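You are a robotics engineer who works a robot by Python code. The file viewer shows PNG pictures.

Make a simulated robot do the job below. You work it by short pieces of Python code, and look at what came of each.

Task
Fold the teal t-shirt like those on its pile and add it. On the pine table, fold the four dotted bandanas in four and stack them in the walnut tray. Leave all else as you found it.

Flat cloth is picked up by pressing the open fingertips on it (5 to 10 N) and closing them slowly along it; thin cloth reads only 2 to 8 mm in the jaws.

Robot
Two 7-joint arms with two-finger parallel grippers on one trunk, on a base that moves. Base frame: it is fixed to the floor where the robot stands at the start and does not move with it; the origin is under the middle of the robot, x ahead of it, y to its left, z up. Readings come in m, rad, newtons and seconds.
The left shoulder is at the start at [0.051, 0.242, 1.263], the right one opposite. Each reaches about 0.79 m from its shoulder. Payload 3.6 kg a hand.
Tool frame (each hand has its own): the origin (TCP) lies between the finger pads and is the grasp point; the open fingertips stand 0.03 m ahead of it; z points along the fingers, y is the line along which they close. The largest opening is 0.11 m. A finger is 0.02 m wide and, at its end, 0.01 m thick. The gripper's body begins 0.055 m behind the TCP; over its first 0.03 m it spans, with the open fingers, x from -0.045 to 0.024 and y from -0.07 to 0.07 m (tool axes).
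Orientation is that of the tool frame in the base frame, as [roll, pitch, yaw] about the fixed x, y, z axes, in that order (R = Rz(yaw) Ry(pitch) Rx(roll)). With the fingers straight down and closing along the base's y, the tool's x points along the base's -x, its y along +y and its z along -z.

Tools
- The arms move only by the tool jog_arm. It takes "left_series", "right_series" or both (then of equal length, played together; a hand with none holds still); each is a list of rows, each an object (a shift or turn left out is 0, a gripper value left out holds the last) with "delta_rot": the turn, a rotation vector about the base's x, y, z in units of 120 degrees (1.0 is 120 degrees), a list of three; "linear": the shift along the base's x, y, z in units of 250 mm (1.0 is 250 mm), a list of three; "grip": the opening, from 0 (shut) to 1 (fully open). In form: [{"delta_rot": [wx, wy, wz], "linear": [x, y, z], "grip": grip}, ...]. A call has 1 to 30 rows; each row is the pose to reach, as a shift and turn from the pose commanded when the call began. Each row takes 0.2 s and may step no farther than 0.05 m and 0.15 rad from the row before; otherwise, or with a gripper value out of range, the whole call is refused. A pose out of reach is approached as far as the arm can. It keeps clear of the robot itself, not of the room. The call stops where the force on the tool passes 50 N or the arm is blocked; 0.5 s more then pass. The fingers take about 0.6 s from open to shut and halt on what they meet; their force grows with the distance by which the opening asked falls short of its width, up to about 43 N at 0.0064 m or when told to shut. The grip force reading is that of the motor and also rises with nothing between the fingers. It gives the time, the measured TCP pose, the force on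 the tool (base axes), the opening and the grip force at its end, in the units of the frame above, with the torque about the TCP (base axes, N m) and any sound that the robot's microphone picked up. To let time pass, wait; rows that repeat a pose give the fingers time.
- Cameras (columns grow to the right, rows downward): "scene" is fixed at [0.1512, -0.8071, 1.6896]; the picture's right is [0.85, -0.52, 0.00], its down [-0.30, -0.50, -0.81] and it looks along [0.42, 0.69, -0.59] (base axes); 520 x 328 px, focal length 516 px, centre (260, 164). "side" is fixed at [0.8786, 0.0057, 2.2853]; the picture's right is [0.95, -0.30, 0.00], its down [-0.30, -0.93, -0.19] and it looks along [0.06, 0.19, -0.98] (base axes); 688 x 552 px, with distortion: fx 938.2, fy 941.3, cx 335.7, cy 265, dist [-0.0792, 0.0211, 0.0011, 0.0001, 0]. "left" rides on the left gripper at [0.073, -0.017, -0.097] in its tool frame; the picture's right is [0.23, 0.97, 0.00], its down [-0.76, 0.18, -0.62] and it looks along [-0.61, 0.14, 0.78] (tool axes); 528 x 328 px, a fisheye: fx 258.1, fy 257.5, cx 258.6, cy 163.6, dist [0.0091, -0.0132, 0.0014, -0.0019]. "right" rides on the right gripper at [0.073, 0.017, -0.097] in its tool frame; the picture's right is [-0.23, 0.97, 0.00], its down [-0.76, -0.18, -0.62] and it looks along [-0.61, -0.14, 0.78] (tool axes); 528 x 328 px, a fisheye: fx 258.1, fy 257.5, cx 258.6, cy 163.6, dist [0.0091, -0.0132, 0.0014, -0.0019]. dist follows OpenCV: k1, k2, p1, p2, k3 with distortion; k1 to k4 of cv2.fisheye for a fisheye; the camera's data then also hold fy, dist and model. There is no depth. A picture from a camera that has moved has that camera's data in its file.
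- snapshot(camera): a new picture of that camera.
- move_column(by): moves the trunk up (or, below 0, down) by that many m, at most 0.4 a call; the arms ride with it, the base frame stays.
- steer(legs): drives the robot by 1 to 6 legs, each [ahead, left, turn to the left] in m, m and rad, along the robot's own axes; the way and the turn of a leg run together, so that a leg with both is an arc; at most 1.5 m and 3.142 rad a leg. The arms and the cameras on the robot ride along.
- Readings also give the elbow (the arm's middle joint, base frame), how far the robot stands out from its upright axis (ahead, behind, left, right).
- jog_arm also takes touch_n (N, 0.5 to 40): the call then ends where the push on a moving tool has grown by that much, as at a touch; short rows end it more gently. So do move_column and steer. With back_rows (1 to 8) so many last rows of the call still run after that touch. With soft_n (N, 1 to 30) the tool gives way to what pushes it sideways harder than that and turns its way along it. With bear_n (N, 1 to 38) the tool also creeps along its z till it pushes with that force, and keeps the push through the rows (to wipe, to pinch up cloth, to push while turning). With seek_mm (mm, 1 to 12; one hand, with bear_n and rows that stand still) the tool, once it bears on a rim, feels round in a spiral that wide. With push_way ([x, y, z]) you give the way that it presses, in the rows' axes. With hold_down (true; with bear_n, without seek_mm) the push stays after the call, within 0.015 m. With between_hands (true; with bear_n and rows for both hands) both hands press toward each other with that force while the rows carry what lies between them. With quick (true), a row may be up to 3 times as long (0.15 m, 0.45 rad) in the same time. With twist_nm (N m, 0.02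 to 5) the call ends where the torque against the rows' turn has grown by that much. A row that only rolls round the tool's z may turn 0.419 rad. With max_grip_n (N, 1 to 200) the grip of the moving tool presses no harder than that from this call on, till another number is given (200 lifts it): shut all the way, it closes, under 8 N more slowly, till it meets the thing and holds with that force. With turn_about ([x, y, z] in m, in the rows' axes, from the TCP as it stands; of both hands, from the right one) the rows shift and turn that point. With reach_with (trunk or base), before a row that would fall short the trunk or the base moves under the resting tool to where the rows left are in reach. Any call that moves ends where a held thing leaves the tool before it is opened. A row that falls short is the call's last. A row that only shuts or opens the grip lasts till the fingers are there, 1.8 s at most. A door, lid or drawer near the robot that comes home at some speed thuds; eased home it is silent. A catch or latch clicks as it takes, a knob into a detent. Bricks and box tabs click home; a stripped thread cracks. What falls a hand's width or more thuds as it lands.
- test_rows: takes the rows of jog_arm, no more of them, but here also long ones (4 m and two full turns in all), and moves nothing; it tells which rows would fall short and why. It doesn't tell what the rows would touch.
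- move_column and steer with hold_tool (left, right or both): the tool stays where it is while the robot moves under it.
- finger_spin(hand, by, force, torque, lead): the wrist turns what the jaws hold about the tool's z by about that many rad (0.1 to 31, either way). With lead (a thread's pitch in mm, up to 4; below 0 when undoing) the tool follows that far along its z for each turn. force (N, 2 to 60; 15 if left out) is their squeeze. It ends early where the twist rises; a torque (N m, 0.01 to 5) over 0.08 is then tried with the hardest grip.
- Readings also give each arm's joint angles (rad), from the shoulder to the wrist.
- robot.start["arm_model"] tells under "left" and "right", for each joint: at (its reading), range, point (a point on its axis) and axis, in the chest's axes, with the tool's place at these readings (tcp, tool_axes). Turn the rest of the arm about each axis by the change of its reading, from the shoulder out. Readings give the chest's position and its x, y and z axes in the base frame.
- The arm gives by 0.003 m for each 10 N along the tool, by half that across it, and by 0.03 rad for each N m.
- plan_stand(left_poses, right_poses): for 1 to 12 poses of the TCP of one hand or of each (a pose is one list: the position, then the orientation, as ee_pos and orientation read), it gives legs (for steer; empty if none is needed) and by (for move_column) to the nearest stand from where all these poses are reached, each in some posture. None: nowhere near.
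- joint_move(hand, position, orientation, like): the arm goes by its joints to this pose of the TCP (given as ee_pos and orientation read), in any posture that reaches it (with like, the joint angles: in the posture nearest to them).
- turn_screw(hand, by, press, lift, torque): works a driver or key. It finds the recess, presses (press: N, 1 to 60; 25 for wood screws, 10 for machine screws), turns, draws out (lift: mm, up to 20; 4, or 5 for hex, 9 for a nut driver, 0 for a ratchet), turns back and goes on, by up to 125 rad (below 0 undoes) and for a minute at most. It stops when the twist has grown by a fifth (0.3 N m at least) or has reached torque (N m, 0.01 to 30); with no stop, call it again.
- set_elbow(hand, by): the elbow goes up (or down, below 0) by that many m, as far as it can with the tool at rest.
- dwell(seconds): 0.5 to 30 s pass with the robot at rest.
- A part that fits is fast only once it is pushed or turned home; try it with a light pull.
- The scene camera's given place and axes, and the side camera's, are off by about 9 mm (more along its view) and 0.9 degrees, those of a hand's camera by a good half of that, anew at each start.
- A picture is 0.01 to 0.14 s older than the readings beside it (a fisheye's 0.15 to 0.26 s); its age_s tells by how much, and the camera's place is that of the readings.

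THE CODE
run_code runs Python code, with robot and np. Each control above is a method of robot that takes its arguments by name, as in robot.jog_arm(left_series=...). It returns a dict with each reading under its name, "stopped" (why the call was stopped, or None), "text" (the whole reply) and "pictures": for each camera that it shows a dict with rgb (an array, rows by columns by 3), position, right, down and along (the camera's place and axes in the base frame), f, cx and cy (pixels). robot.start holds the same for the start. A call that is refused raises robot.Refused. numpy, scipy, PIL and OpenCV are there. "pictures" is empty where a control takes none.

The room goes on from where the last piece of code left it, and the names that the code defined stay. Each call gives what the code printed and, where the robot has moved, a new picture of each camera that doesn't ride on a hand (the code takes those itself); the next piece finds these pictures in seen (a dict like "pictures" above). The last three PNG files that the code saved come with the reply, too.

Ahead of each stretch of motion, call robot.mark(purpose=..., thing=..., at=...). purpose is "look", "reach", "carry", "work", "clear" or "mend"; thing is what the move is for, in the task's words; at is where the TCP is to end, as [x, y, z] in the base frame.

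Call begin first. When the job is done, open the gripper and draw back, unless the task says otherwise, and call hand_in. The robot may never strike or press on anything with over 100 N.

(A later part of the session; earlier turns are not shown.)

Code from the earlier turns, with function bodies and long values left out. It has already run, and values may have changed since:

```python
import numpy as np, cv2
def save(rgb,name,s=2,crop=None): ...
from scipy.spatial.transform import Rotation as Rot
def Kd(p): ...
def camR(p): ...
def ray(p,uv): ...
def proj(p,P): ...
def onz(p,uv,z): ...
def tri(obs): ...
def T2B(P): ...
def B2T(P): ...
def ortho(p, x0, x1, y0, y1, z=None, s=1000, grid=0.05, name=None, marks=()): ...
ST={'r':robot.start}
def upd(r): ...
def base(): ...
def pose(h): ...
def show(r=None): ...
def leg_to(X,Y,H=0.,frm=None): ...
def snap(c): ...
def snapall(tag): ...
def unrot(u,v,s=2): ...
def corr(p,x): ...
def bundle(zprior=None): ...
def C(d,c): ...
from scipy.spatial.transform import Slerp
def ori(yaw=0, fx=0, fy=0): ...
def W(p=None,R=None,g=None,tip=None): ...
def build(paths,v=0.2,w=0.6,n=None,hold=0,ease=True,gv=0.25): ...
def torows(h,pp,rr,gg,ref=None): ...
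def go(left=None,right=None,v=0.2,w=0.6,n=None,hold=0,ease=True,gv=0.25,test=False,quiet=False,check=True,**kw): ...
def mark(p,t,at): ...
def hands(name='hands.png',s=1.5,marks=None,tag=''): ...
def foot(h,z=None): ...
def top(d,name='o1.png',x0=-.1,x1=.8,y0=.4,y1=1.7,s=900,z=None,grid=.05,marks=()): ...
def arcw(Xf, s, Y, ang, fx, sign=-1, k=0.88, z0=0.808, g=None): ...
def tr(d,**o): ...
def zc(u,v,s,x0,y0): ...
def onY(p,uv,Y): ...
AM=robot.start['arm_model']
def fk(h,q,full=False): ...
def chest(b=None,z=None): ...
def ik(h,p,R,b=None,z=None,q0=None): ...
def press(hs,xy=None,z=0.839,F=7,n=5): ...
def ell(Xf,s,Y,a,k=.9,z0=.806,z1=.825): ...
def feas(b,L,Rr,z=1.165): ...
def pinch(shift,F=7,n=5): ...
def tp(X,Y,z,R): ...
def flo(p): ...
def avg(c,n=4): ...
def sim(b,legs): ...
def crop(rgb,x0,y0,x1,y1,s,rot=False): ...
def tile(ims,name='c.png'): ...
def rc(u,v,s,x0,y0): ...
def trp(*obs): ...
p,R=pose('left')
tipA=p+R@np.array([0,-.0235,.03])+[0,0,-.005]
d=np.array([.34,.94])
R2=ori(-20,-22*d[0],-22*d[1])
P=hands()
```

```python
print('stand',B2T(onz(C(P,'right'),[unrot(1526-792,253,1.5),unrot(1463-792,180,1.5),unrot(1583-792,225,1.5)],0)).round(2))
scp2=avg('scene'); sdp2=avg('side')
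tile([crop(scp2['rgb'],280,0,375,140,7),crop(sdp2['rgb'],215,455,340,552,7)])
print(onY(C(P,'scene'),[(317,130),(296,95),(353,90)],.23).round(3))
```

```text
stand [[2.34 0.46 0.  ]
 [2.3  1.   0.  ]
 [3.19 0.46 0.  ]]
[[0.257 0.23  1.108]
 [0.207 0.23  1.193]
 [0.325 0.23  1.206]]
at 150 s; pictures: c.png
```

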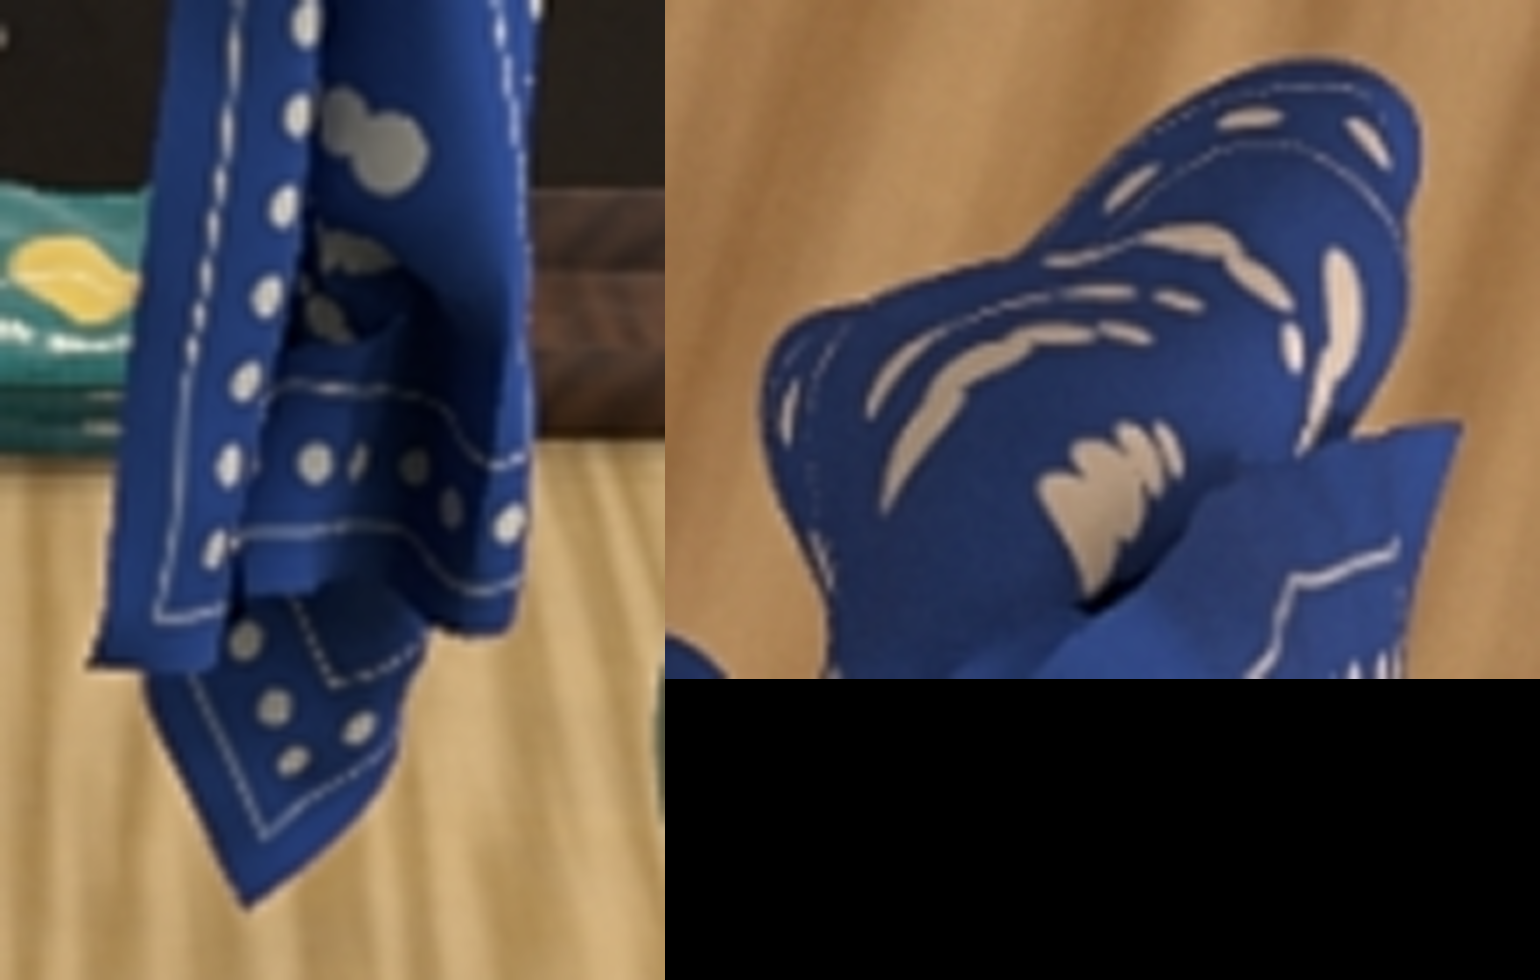

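```python
RR=ori(180,-80,0)
mark('reach','blue bandana',[.45,.23,1.19])
go(right=[W(tip=[.53,.17,1.09],R=ori(135,-38,0)),W(tip=[.44,.23,1.17],R=RR,g=.5)],w=.68)
P=hands(); save(P['right']['rgb'],'c.png',2.5)
```

```text
t 153.6 stop: None base [ 0.37  -0.257  1.539] chestz 1.1649
  l [0.2697 0.1923 1.5128] z [-0.    0.91 -0.42] y [0.   0.42 0.91] F [ 0.  -0.9 -0.1] gap 0.0033 gf 11.0 elb [0.06 0.03 1.4 ] q [2.58, 0.34, -1.09, 1.44, 2.18, -2.48, 0.38]
  r [0.4698 0.2304 1.1759] z [-0.98  0.   -0.18] y [-0. -1.  0.] F [0.2 0.1 0.1] gap 0.0528 gf 0.1 elb [0.76 0.05 1.01] q [1.08, 0.52, -0.39, 1.81, 2.39, -1.52, -0.16]
at 154 s; pictures: scene, side, hands.png, c.png
```

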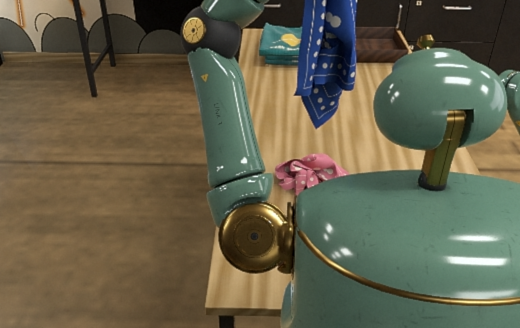

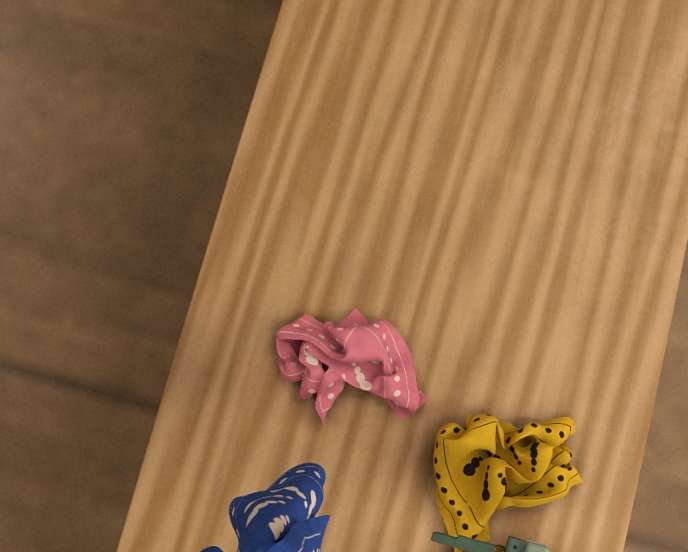

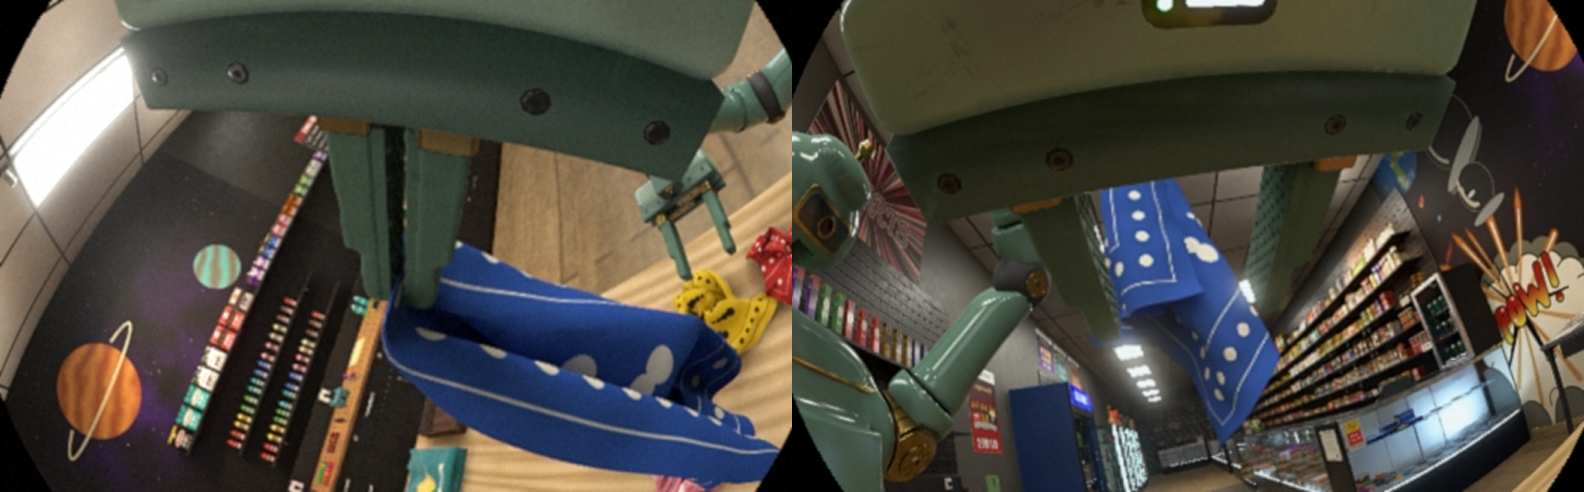

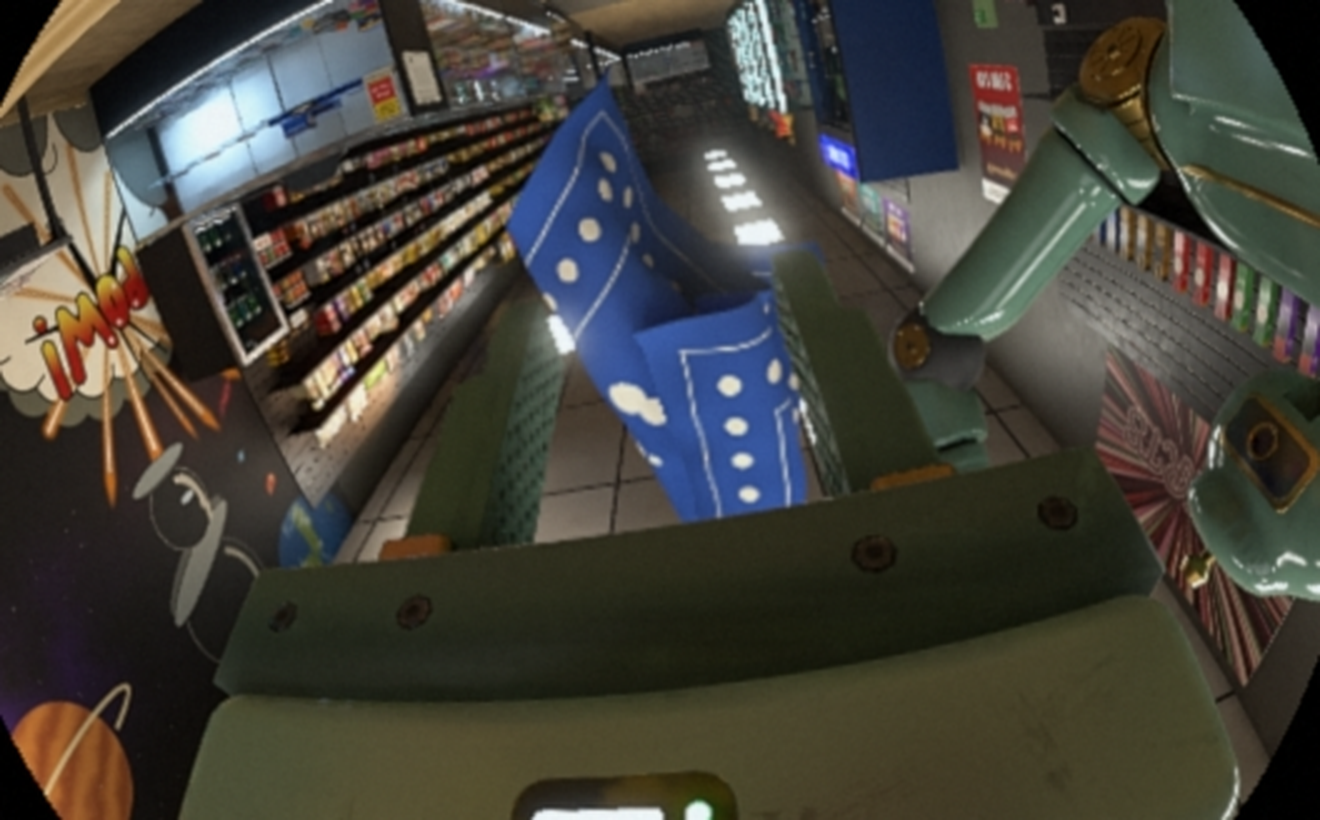

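```python
rp=P['right']
def z0(u,v,s): return ((u+.5)/s-.5,(v+.5)/s-.5)
K3=trp(('right',rp,z0(637,333,2.5)),('side',sdp2,zc(1463-665,423,7,215,455)))
trp(('right',rp,z0(682,352,2.5)),('side',sdp2,zc(1397-665,540,7,215,455)))
trp(('right',rp,z0(608,75,2.5)),('scene',scp2,zc(247,910,7,280,0)))
trp(('right',rp,z0(820,245,2.5)),('scene',scp2,zc(88,665,7,280,0)))
print(proj(C(P,'left'),T2B(K3)).round(), (np.array([527.5,327.5])-proj(C(P,'left'),T2B(K3)))*1.5, (proj(C(P,'scene'),T2B(K3))-(280,0))*7)
trp(('right',rp,z0(775,370,2.5)),('scene',scp2,zc(510,523,7,280,0)))
tile([crop(avg('right')['rgb'],190,20,340,220,4.5,False)[::-1,::-1].copy(),crop(avg('side')['rgb'],255,470,345,552,9)])
```

```text
[0.324 0.257 1.219] [[-1.6, 0.3], [-0.6, 1.5]]
[0.318 0.24  1.234] [[-0.6, 0.1], [-0.2, 0.6]]
[0.254 0.246 1.103] [[0.8, -2.6], [0.1, -1.6]]
[0.194 0.15  1.233] [[-0.2, 0.6], [-0.1, 0.5]]
[[70. 82.]] [[686.68404728 368.76686038]] [[499.99677353 549.4581809 ]]
[0.314 0.199 1.255] [[-0.1, 0.8], [-0.2, 0.5]]
at 154 s; pictures: c.png
```

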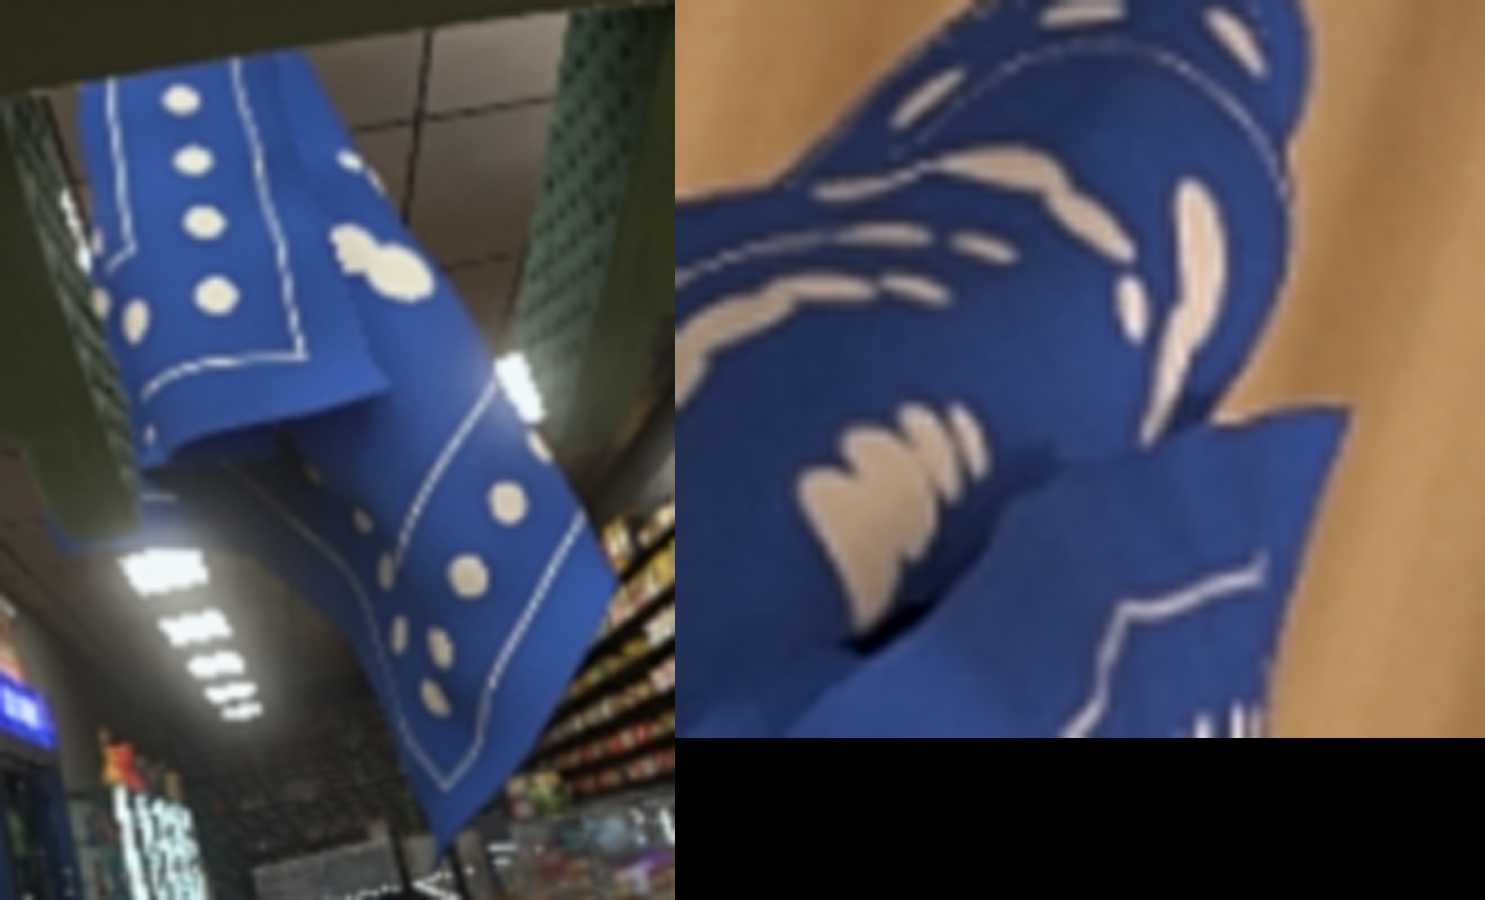

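```python
def tipof(h):
    p,R=pose(h); return p+.03*R[:,2]
def Rz(a): return Rot.from_euler('z',a,degrees=True).as_matrix()
pl,Rl=pose('left'); tl=tipof('left')
mark('reach','blue bandana',[.43,.2,1.22])
go(left=[W(tip=tl+[0,.015,0],R=Rz(-42)@Rl),W(tip=tl+[0,.03,0],R=Rz(-82)@Rl)],right=[W(tip=[.44,.21,1.2],R=ori(180,-85,0),g=.35),W(tip=[.41,.2,1.225],R=ori(180,-90,0),g=.3)],w=.5,hold=3)
P=hands(); rp=avg('right'); sdp2=avg('side'); scp2=avg('scene')
tile([crop(rp['rgb'],170,90,350,328,3.5,True),crop(sdp2['rgb'],215,455,400,552,4),crop(scp2['rgb'],270,0,400,140,4)])
```

```text
t 157.4 stop: None base [ 0.37  -0.257  1.539] chestz 1.165
  l [0.2432 0.2457 1.5126] z [ 0.9   0.12 -0.42] y [0.41 0.06 0.91] F [-0.2 -0.7 -0.2] gap 0.0033 gf 11.8 elb [0.07 0.09 1.34] q [2.25, 0.23, -0.29, 0.71, 2.55, -2.43, -1.04]
  r [0.4397 0.2    1.2248] z [-1. -0.  0.] y [ 0. -1.  0.] F [0.3 0.2 0. ] gap 0.0333 gf 0.1 elb [0.74 0.05 1.  ] q [1.06, 0.44, -0.35, 1.94, 2.31, -1.34, -0.11]
at 158 s; pictures: scene, side, hands.png, c.png
```

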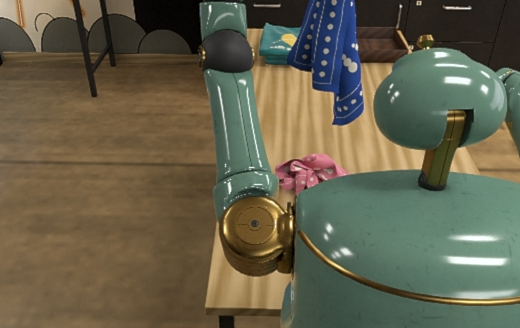

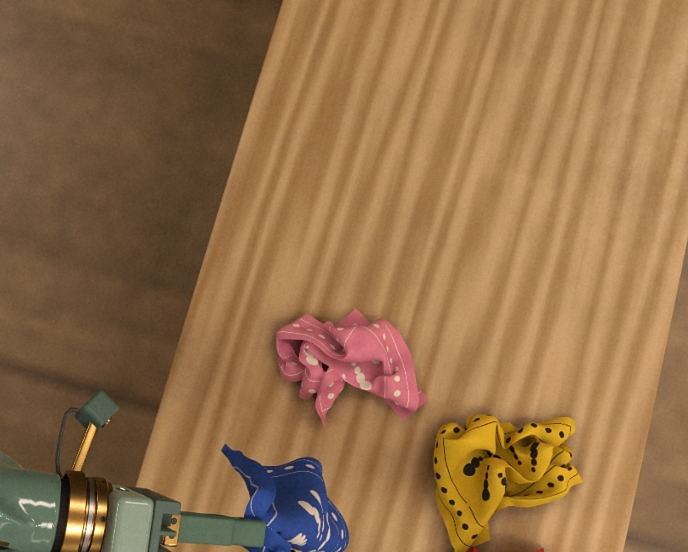

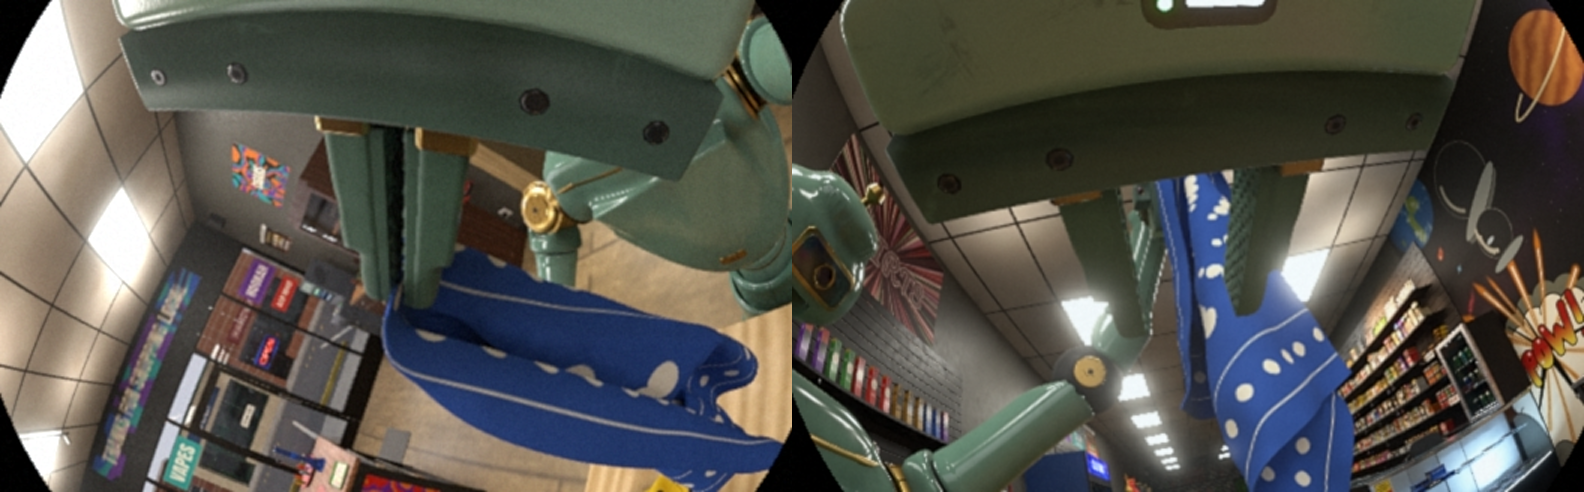

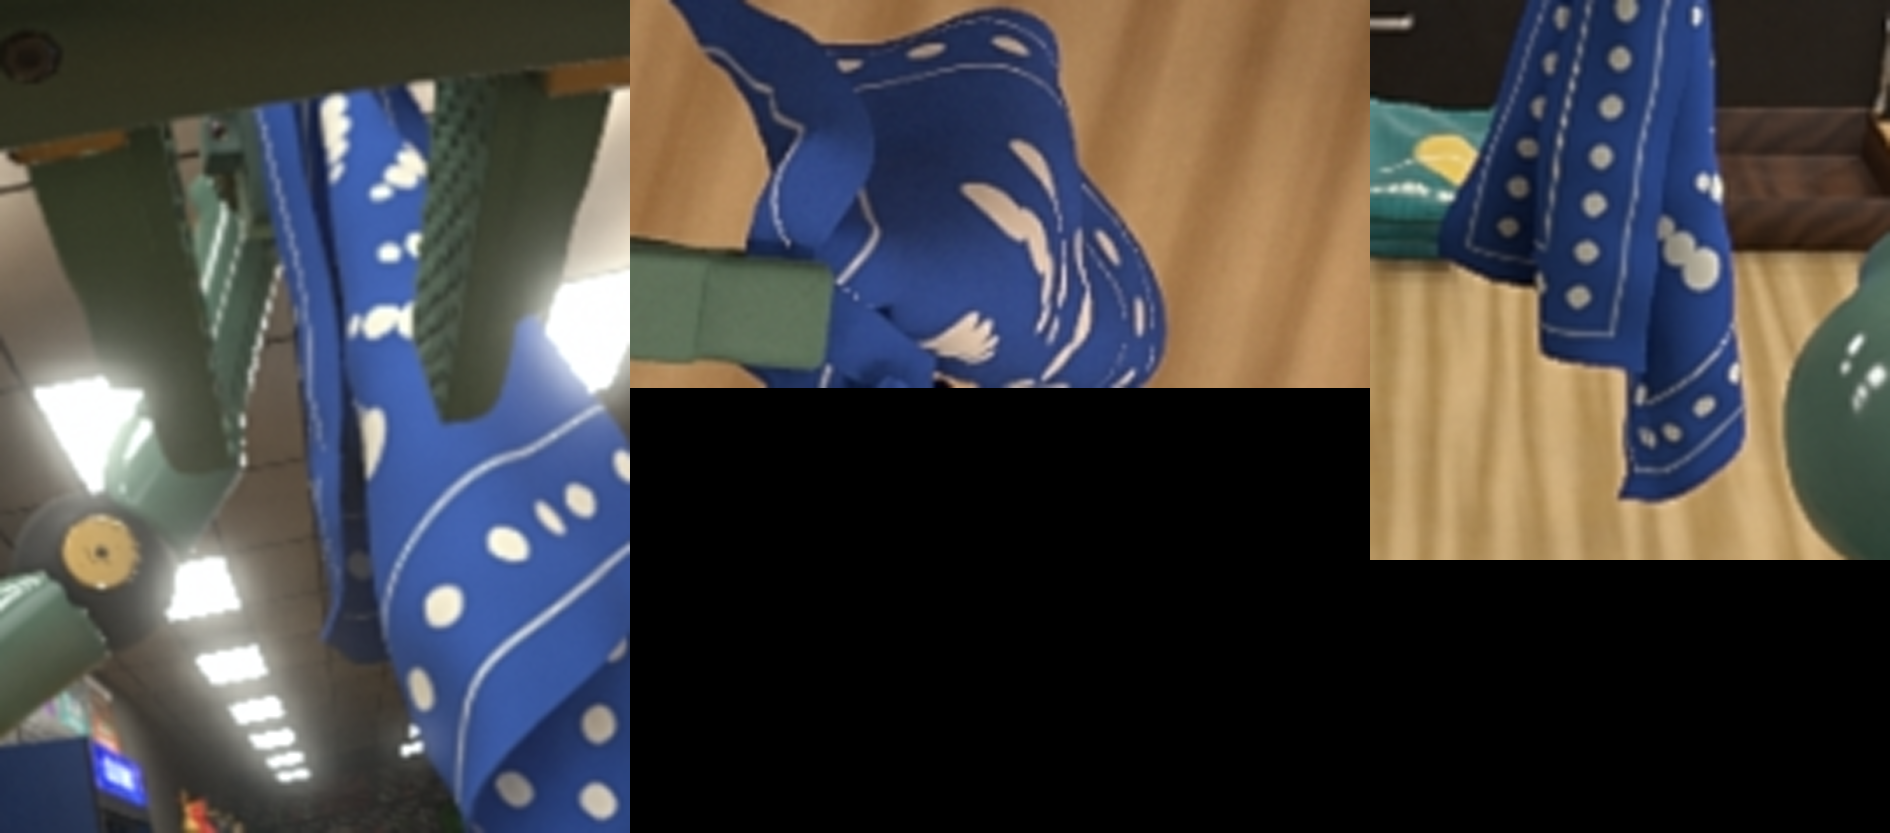

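```python
s1=zc(1645-1370,372,4,270,0)
for uv in((345,500),(345,540),(342,580)):
    K=trp(('right',rp,rc(*uv,3.5,170,90)),('scene',scp2,s1))
trp(('right',rp,rc(328,535,3.5,170,90)),('scene',scp2,zc(1612-1370,335,4,270,0)))
trp(('right',rp,rc(322,640,3.5,170,90)),('scene',scp2,zc(1543-1370,355,4,270,0)))
trp(('right',rp,rc(443,605,3.5,170,90)),('scene',scp2,zc(1704-1370,405,4,270,0)))
trp(('right',rp,rc(385,322,3.5,170,90)),('scene',scp2,zc(1707-1370,183,4,270,0)))
trp(('right',rp,rc(372,440,3.5,170,90)),('scene',scp2,zc(1698-1370,268,4,270,0)))
def rpx(d,h,X,s=3.5,x0=170,y0=90): return ((np.array([527.5,327.5])-proj(C(d,h),T2B(X))-(x0,y0))*s).round()
pr,Rr=pose('right')
print(rpx(P,'right',[pr+Rr@[.01,y,.03] for y in(-.0167,.0167)]))
```

```text
[0.297 0.202 1.233] [[3.2, -18.7], [4.1, -8.8]]
[0.294 0.202 1.228] [[2.4, -13.1], [2.6, -6.3]]
[0.292 0.201 1.223] [[1.4, -7.5], [1.3, -3.7]]
[0.275 0.201 1.243] [[1.2, -7.4], [1.6, -3.9]]
[0.238 0.196 1.227] [[0.1, -0.7], [0.1, -0.4]]
[0.328 0.219 1.197] [[2.1, -11.3], [1.6, -4.6]]
[0.316 0.234 1.3  ] [[-0.0, 1.1], [-0.4, 0.5]]
[0.314 0.22  1.262] [[-0.0, 0.4], [-0.1, 0.2]]
[[435. 429.]
 [236. 470.]]
at 158 s; pictures: none, as the robot has not moved
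```

```python
RR=Rz(-12)@ori(180,-90,0); a=RR[:,2]; print(a)
G=np.array([.267,.198,1.233])
mark('reach','blue bandana',G-.03*a)
go(right=[W(tip=G-a*.09,R=RR,g=.21),W(tip=G-a*.035)],v=.1,hold=1)
P=hands(); tile([crop(P['right']['rgb'],170,90,350,328,3.5,True),crop(P['scene']['rgb'],270,0,400,140,5)])
```

```text
[-9.78147601e-01  2.07911691e-01 -2.22044605e-16]
t 160.1 stop: None base [ 0.37  -0.257  1.539] chestz 1.1653
  l [0.243  0.2456 1.5127] z [ 0.9   0.13 -0.42] y [0.41 0.06 0.91] F [-0.1 -0.6  0.3] gap 0.0033 gf 11.3 elb [0.07 0.09 1.34] q [2.25, 0.23, -0.29, 0.71, 2.55, -2.43, -1.04]
  r [0.33   0.1842 1.2325] z [-0.98  0.21  0.  ] y [-0.21 -0.98 -0.  ] F [-0.2  0.3  0.5] gap 0.0224 gf 0.0 elb [0.68 0.08 1.  ] q [1.12, 0.24, -0.56, 2.1, 1.58, -1.12, 0.29]
at 161 s; pictures: scene, side, hands.png, c.png
```

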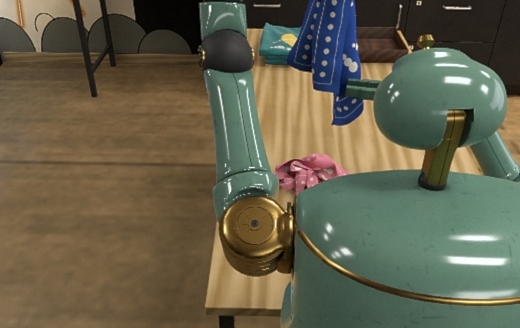

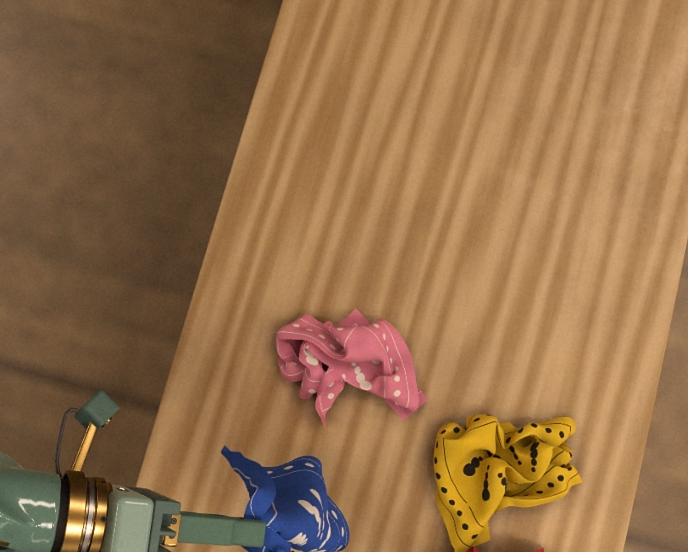

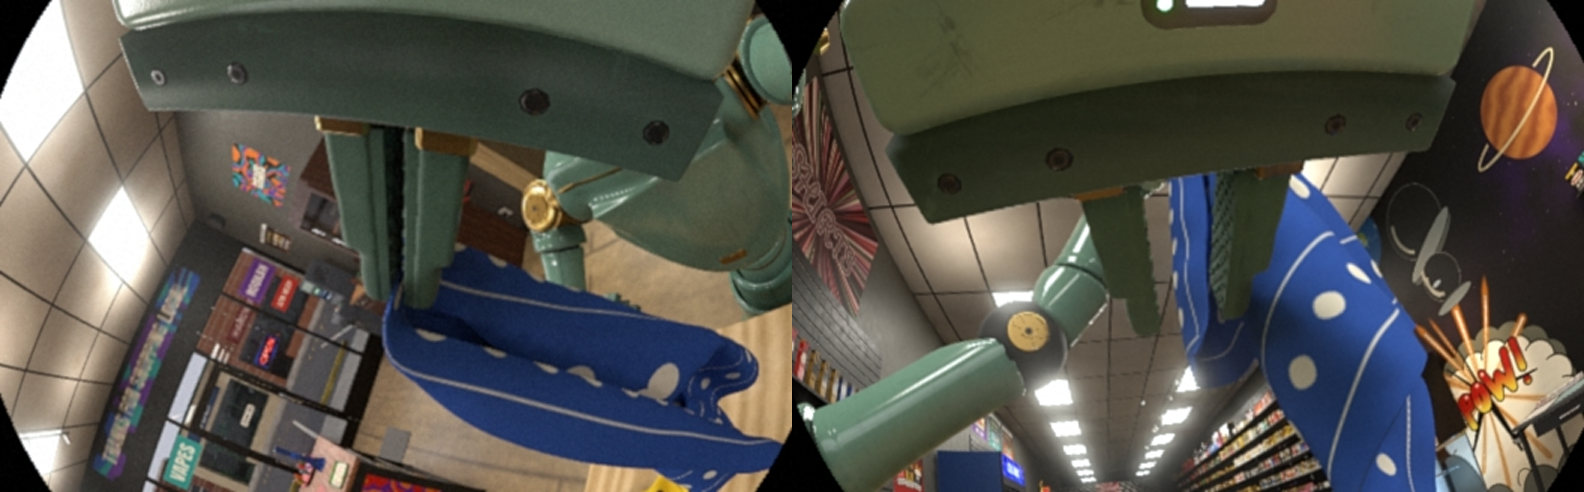

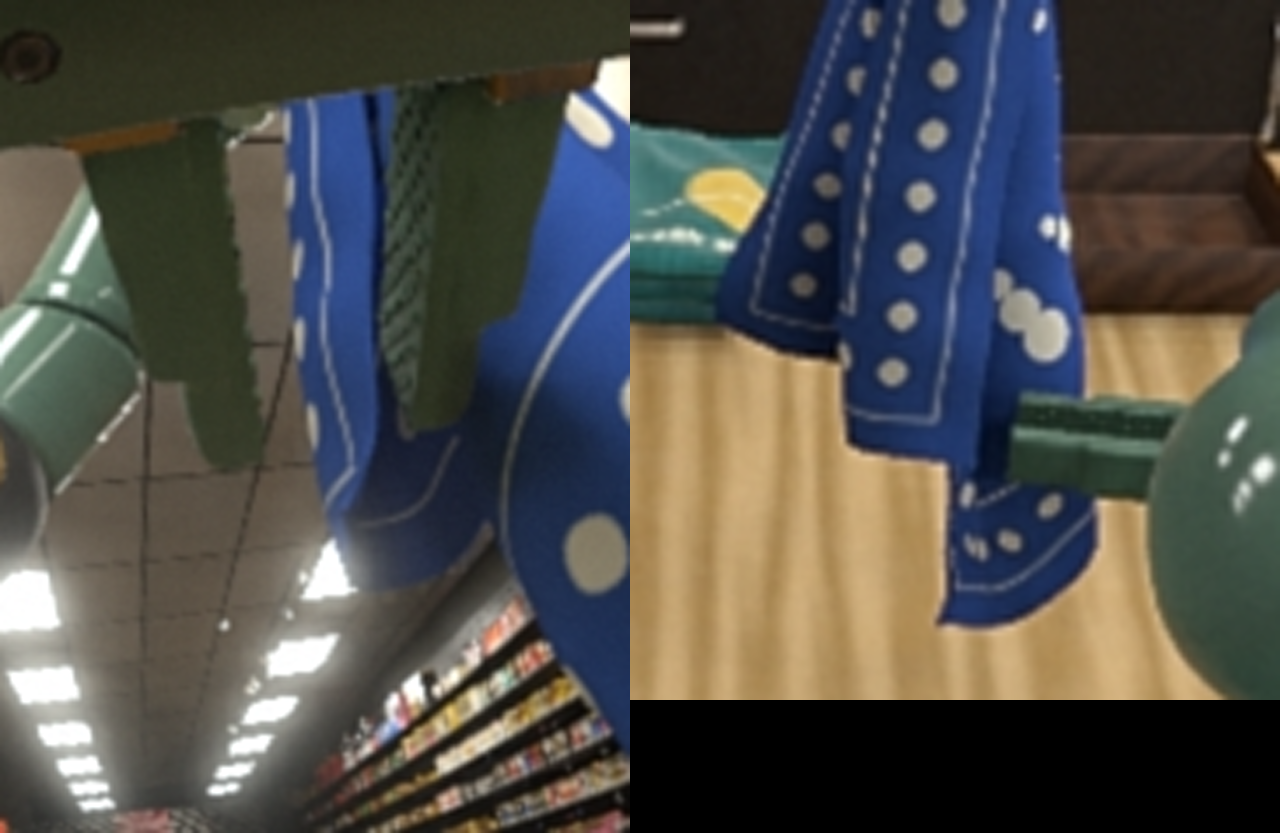

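```python
G=np.array([.266,.2,1.236])
go(right=[W(tip=G-a*.025+[0,.003,0]),W(tip=G)],v=.06,quiet=True)
go(right=W(g=0),n=2,ease=False,hold=2)
P=hands(); tile([crop(P['right']['rgb'],170,90,350,328,3.5,True),crop(P['scene']['rgb'],270,0,400,140,5)])
```

```text
t 163.6 stop: None base [ 0.37  -0.257  1.539] chestz 1.1653
  l [0.243  0.2457 1.5126] z [ 0.9   0.13 -0.41] y [0.41 0.06 0.91] F [-0.2 -0.5  0. ] gap 0.0033 gf 11.2 elb [0.07 0.09 1.34] q [2.25, 0.23, -0.29, 0.71, 2.55, -2.43, -1.04]
  r [0.2959 0.1938 1.2359] z [-0.98  0.21 -0.  ] y [-0.21 -0.98 -0.  ] F [-0.2  0.3  0.5] gap 0.002 gf 42.9 elb [0.65 0.09 1.01] q [1.16, 0.15, -0.62, 2.02, 1.5, -1.1, 0.29]
at 165 s; pictures: scene, side, hands.png, c.png
```

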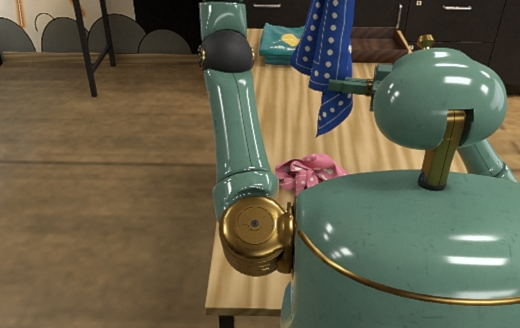

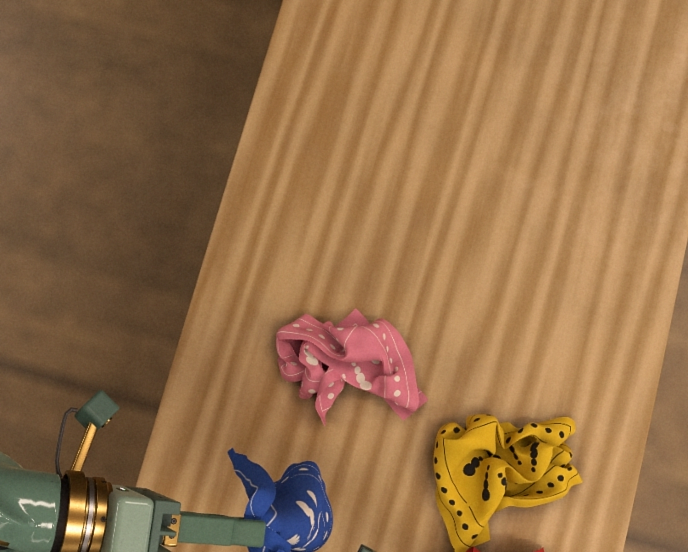

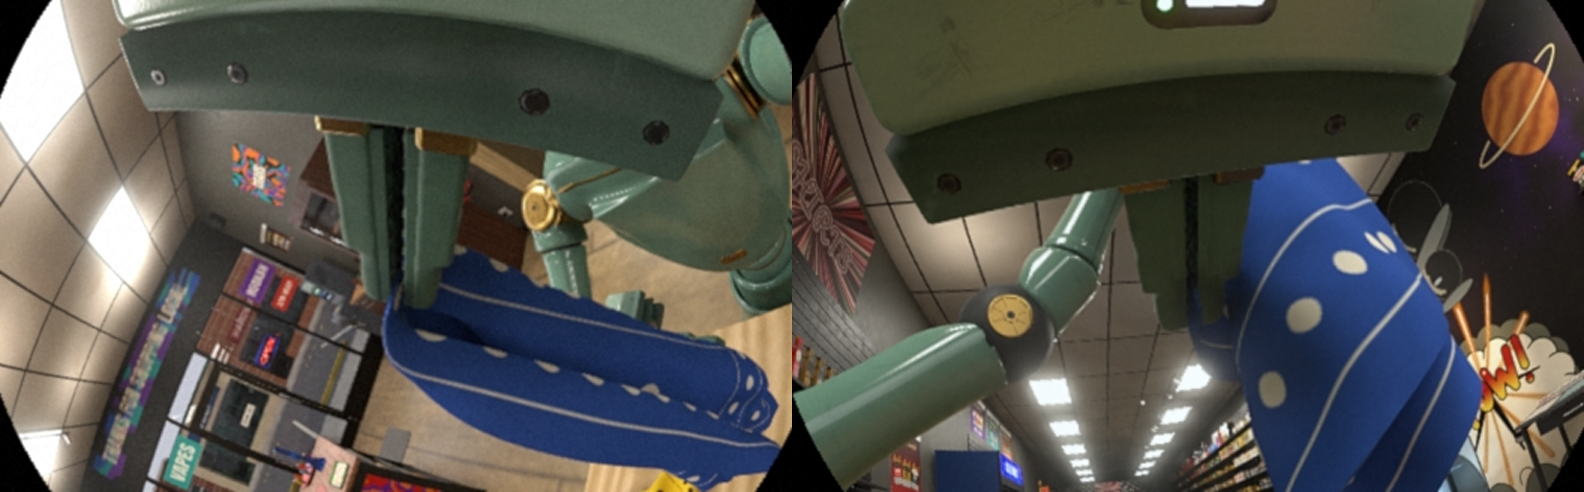

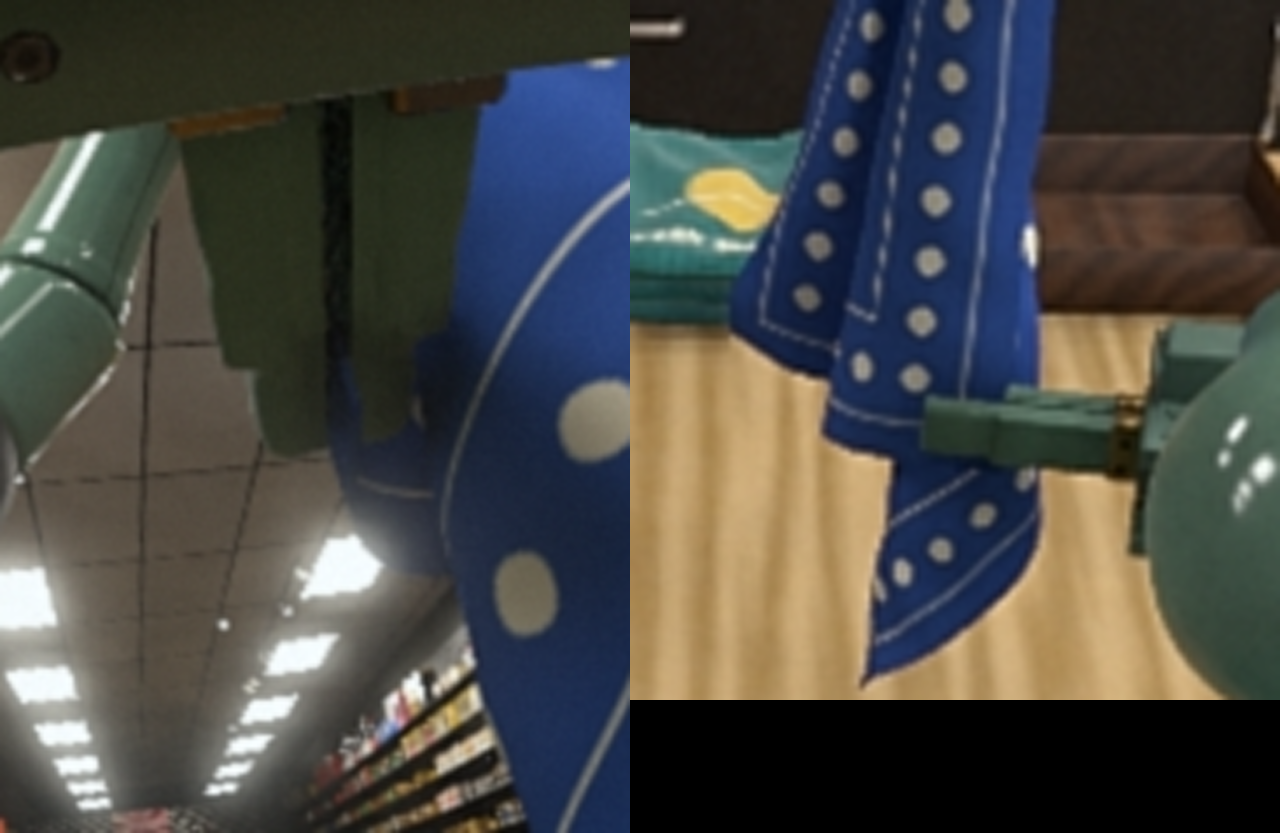

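```python
tl=tipof('left');tr_=tipof('right'); Rl=pose('left')[1];Rr=pose('right')[1]
RL1=ori(0,12,45);RR1=ori(180,-12,45)
def sl(A,B,t): return Slerp([0,1],Rot.from_matrix([A,B]))(t).as_matrix()
m0=(tl+tr_)/2;m1=np.array([.38,.2,1.31]);d0=(tr_-tl);d1=np.array([1.,0,0])
Lw=[];Rw=[]
for t in(.25,.5,.75,1):
    u=d0/np.linalg.norm(d0); ang=np.arccos(u@d1); dd=(np.sin((1-t)*ang)*u+np.sin(t*ang)*d1)/np.sin(ang)
    m=m0+(m1-m0)*t; Lw.append(W(tip=m-dd*.128,R=sl(Rl,RL1,t))); Rw.append(W(tip=m+dd*.128,R=sl(Rr,RR1,t)))
mark('work','blue bandana',Rw[-1]['tip'])
go(left=Lw,right=Rw,w=.6,hold=2)
P=hands(); tile([crop(P['scene']['rgb'],270,0,450,170,5)])
```

```text
t 167.9 stop: None base [ 0.37  -0.257  1.539] chestz 1.1644
  l [0.2459 0.1795 1.3308] z [ 0.18  0.7  -0.69] y [-0.08  0.71  0.7 ] F [-0.1 -0.8 -0.1] gap 0.0033 gf 11.4 elb [-0.04  0.05  1.31] q [2.29, 0.66, -1.08, 1.99, 2.38, -2.26, 0.62]
  r [0.5135 0.1787 1.331 ] z [-0.19  0.71 -0.68] y [-0.08 -0.71 -0.7 ] F [-0.9 -0.6  0.3] gap 0.002 gf 43.3 elb [0.79 0.03 1.3 ] q [2.25, 0.65, -1.05, 1.96, 2.34, -2.22, 0.53]
at 169 s; pictures: scene, side, hands.png, c.png
```

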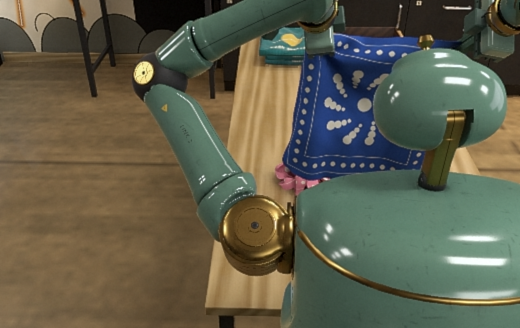

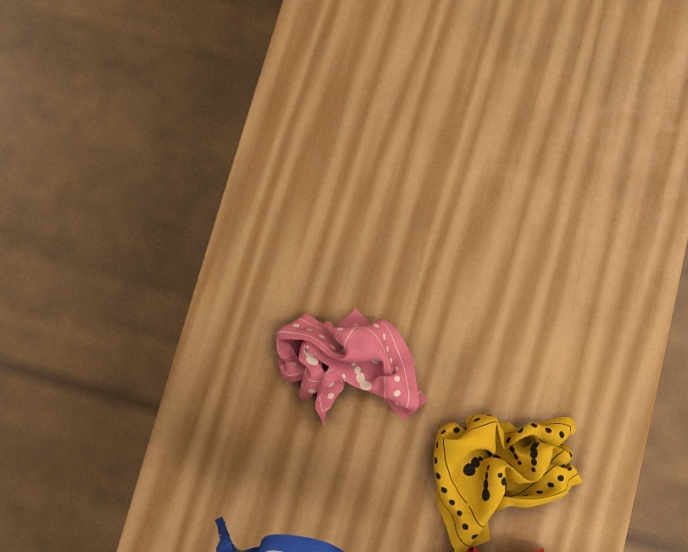

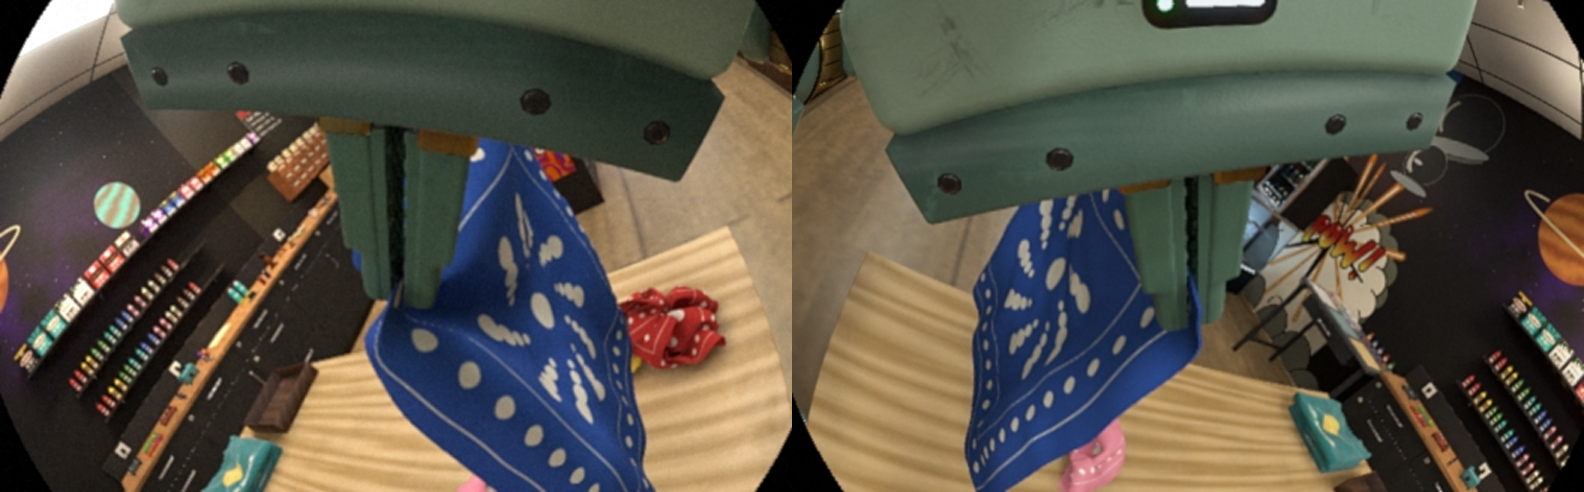

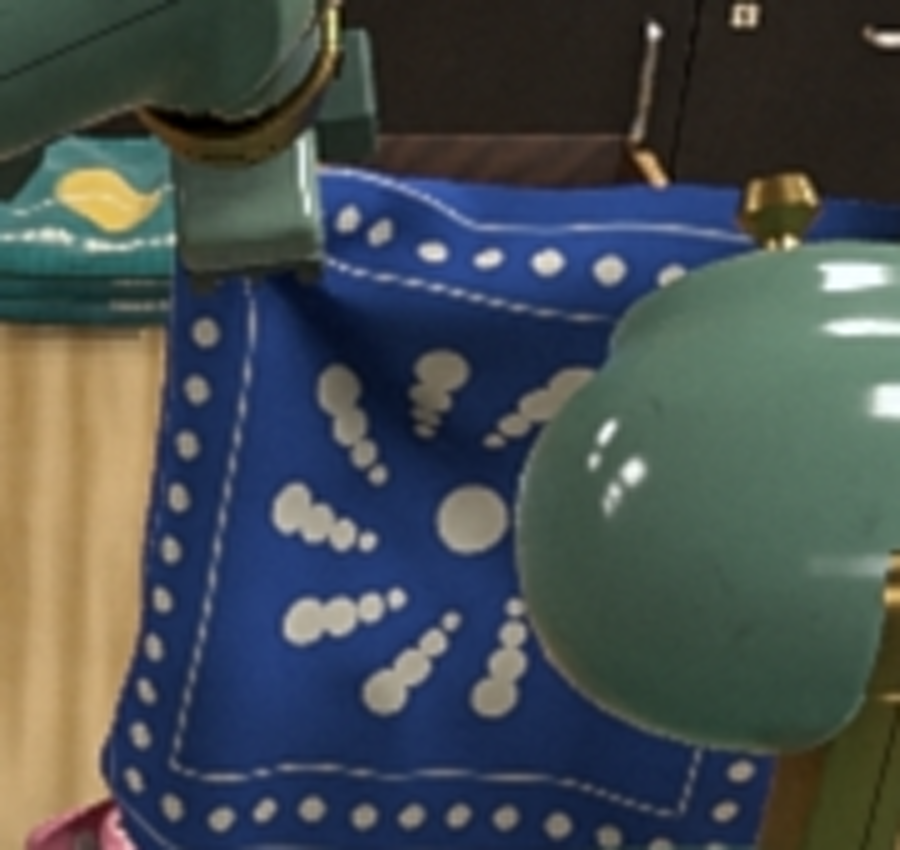

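```python
LIM={h:np.array(AM[h]['range']) for h in AM}
def margin(h,q): return min((q-LIM[h][:,0]).min(),(LIM[h][:,1]-q).min())
def scan(b,L,Rr,z=1.165,q0=None):
    res=[]
    for h,ps in(('left',L),('right',Rr)):
        q=np.array(ST['r'][h+'_joint angles']) if q0 is None else np.array(q0); m=9;E=0;cl=9;eb=9
        for p,R in ps:
            q,e,er=ik(h,p,R,b,z,q0=q); E=max(E,e+.1*er); m=min(m,margin(h,q)); eb=min(eb,q[3])
            for s in(0,.1,.19): w=p-R[:,2]*s; cl=min(cl,np.hypot(w[0]-b[0],w[1]-b[1]))
        res+= [E,m,eb,cl]
    return np.array(res)
pts=((.58,1.13,45),(.93,.9,40),(.81,.96,40),(.67,.825,38))
Lp=[tp(.535,y,z,ori(0,0,f)) for y,z,f in pts]; Rp=[tp(.797,y,z,ori(180,0,f)) for y,z,f in pts]
out=[]
for X in(.98,1.04,1.1):
  for Y in(.25,.32,.39):
    for H in(115,127,140):
        s=scan([X,Y,np.radians(H)],Lp,Rp); out.append((X,Y,H,s))
for X,Y,H,s in out:
    if max(s[0],s[4])<.015: print(X,Y,H,s.round(2))
```

```text
0.98 0.25 115 [0.01 0.16 0.2  0.48 0.   0.2  1.19 0.25]
0.98 0.32 115 [0.   0.09 1.08 0.46 0.   0.01 1.48 0.21]
0.98 0.32 127 [0.   0.24 0.47 0.46 0.   0.15 1.74 0.21]
0.98 0.39 115 [0.   0.01 1.48 0.45 0.   0.01 1.68 0.19]
0.98 0.39 127 [0.   0.09 1.17 0.45 0.   0.01 1.92 0.19]
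1.04 0.32 115 [0.   0.27 0.86 0.52 0.   0.01 1.18 0.26]
1.04 0.39 127 [0.   0.28 0.96 0.51 0.   0.01 1.68 0.25]
at 169 s; pictures: none, as the robot has not moved
```

```python
pts=((.62,1.10,45,-10),(.91,.91,40,-25),(.80,.96,38,-15),(.67,.825,33,-5))
Lp=[tp(.535,y,z,ori(0,fx,f)) for y,z,f,fx in pts]; Rp=[tp(.797,y,z,ori(180,0,f)) for y,z,f,fx in pts]
for X in(1.02,1.07,1.12):
  for Y in(.36,.42,.48):
    for H in(135,147,160):
        s=scan([X,Y,np.radians(H)],Lp,Rp)
        if max(s[0],s[4])<.01: print(X,Y,H,s.round(2))
```

```text
1.02 0.36 135 [0.   0.33 0.89 0.46 0.   0.19 1.91 0.25]
1.02 0.42 135 [0.   0.19 1.31 0.45 0.   0.03 1.9  0.23]
1.02 0.42 147 [0.   0.23 0.93 0.45 0.01 0.01 2.06 0.23]
1.07 0.36 135 [0.   0.35 0.69 0.51 0.   0.16 1.71 0.29]
1.07 0.42 135 [0.   0.34 1.18 0.5  0.   0.01 1.7  0.28]
1.07 0.42 147 [0.   0.21 0.72 0.5  0.   0.01 1.86 0.28]
1.12 0.36 135 [0.   0.17 0.2  0.56 0.   0.07 1.47 0.34]
at 169 s; pictures: none, as the robot has not moved
```

```python
def route(*bs):
    legs=[];f=base()
    for b in bs:
        b=np.array([b[0],b[1],np.radians(b[2])]); b[2]=f[2]+(b[2]-f[2]+np.pi)%(2*np.pi)-np.pi; legs.append(leg_to(*b,frm=f)); f=b
    t=sim(base(),legs); dl=min(np.hypot(t[:,0]-x,t[:,1]-y).min() for x in(.055,.755) for y in(.04,1.65))
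    dx=np.maximum(np.maximum(.027-t[:,0],t[:,0]-.783),0); dy=np.maximum(np.maximum(0-t[:,1],t[:,1]-1.69),0)
    print('leg dist %.2f edge dist %.2f'%(dl,np.hypot(dx,dy).min())); assert dl>.37 and np.hypot(dx,dy).min()>.135
    return legs
legs=route((.84,-.35,100),(1.16,-.02,122),(1.07,.37,135))
mark('carry','blue bandana',[.83,.79,1.33])
r=upd(robot.steer(legs=legs)); show()
P=hands()
```

```text
leg dist 0.35 edge dist 0.26
Traceback (most recent call last):
  File "code75", line 10, in <module>
    legs=route((.84,-.35,100),(1.16,-.02,122),(1.07,.37,135))
  File "code75", line 8, in route
    print('leg dist %.2f edge dist %.2f'%(dl,np.hypot(dx,dy).min())); assert dl>.37 and np.hypot(dx,dy).min()>.135
                                                                             ^^^^^^^^^^^^^^^^^^^^^^^^^^^^^^^^^^^^^
AssertionError
at 169 s; pictures: none, as the robot has not moved
```

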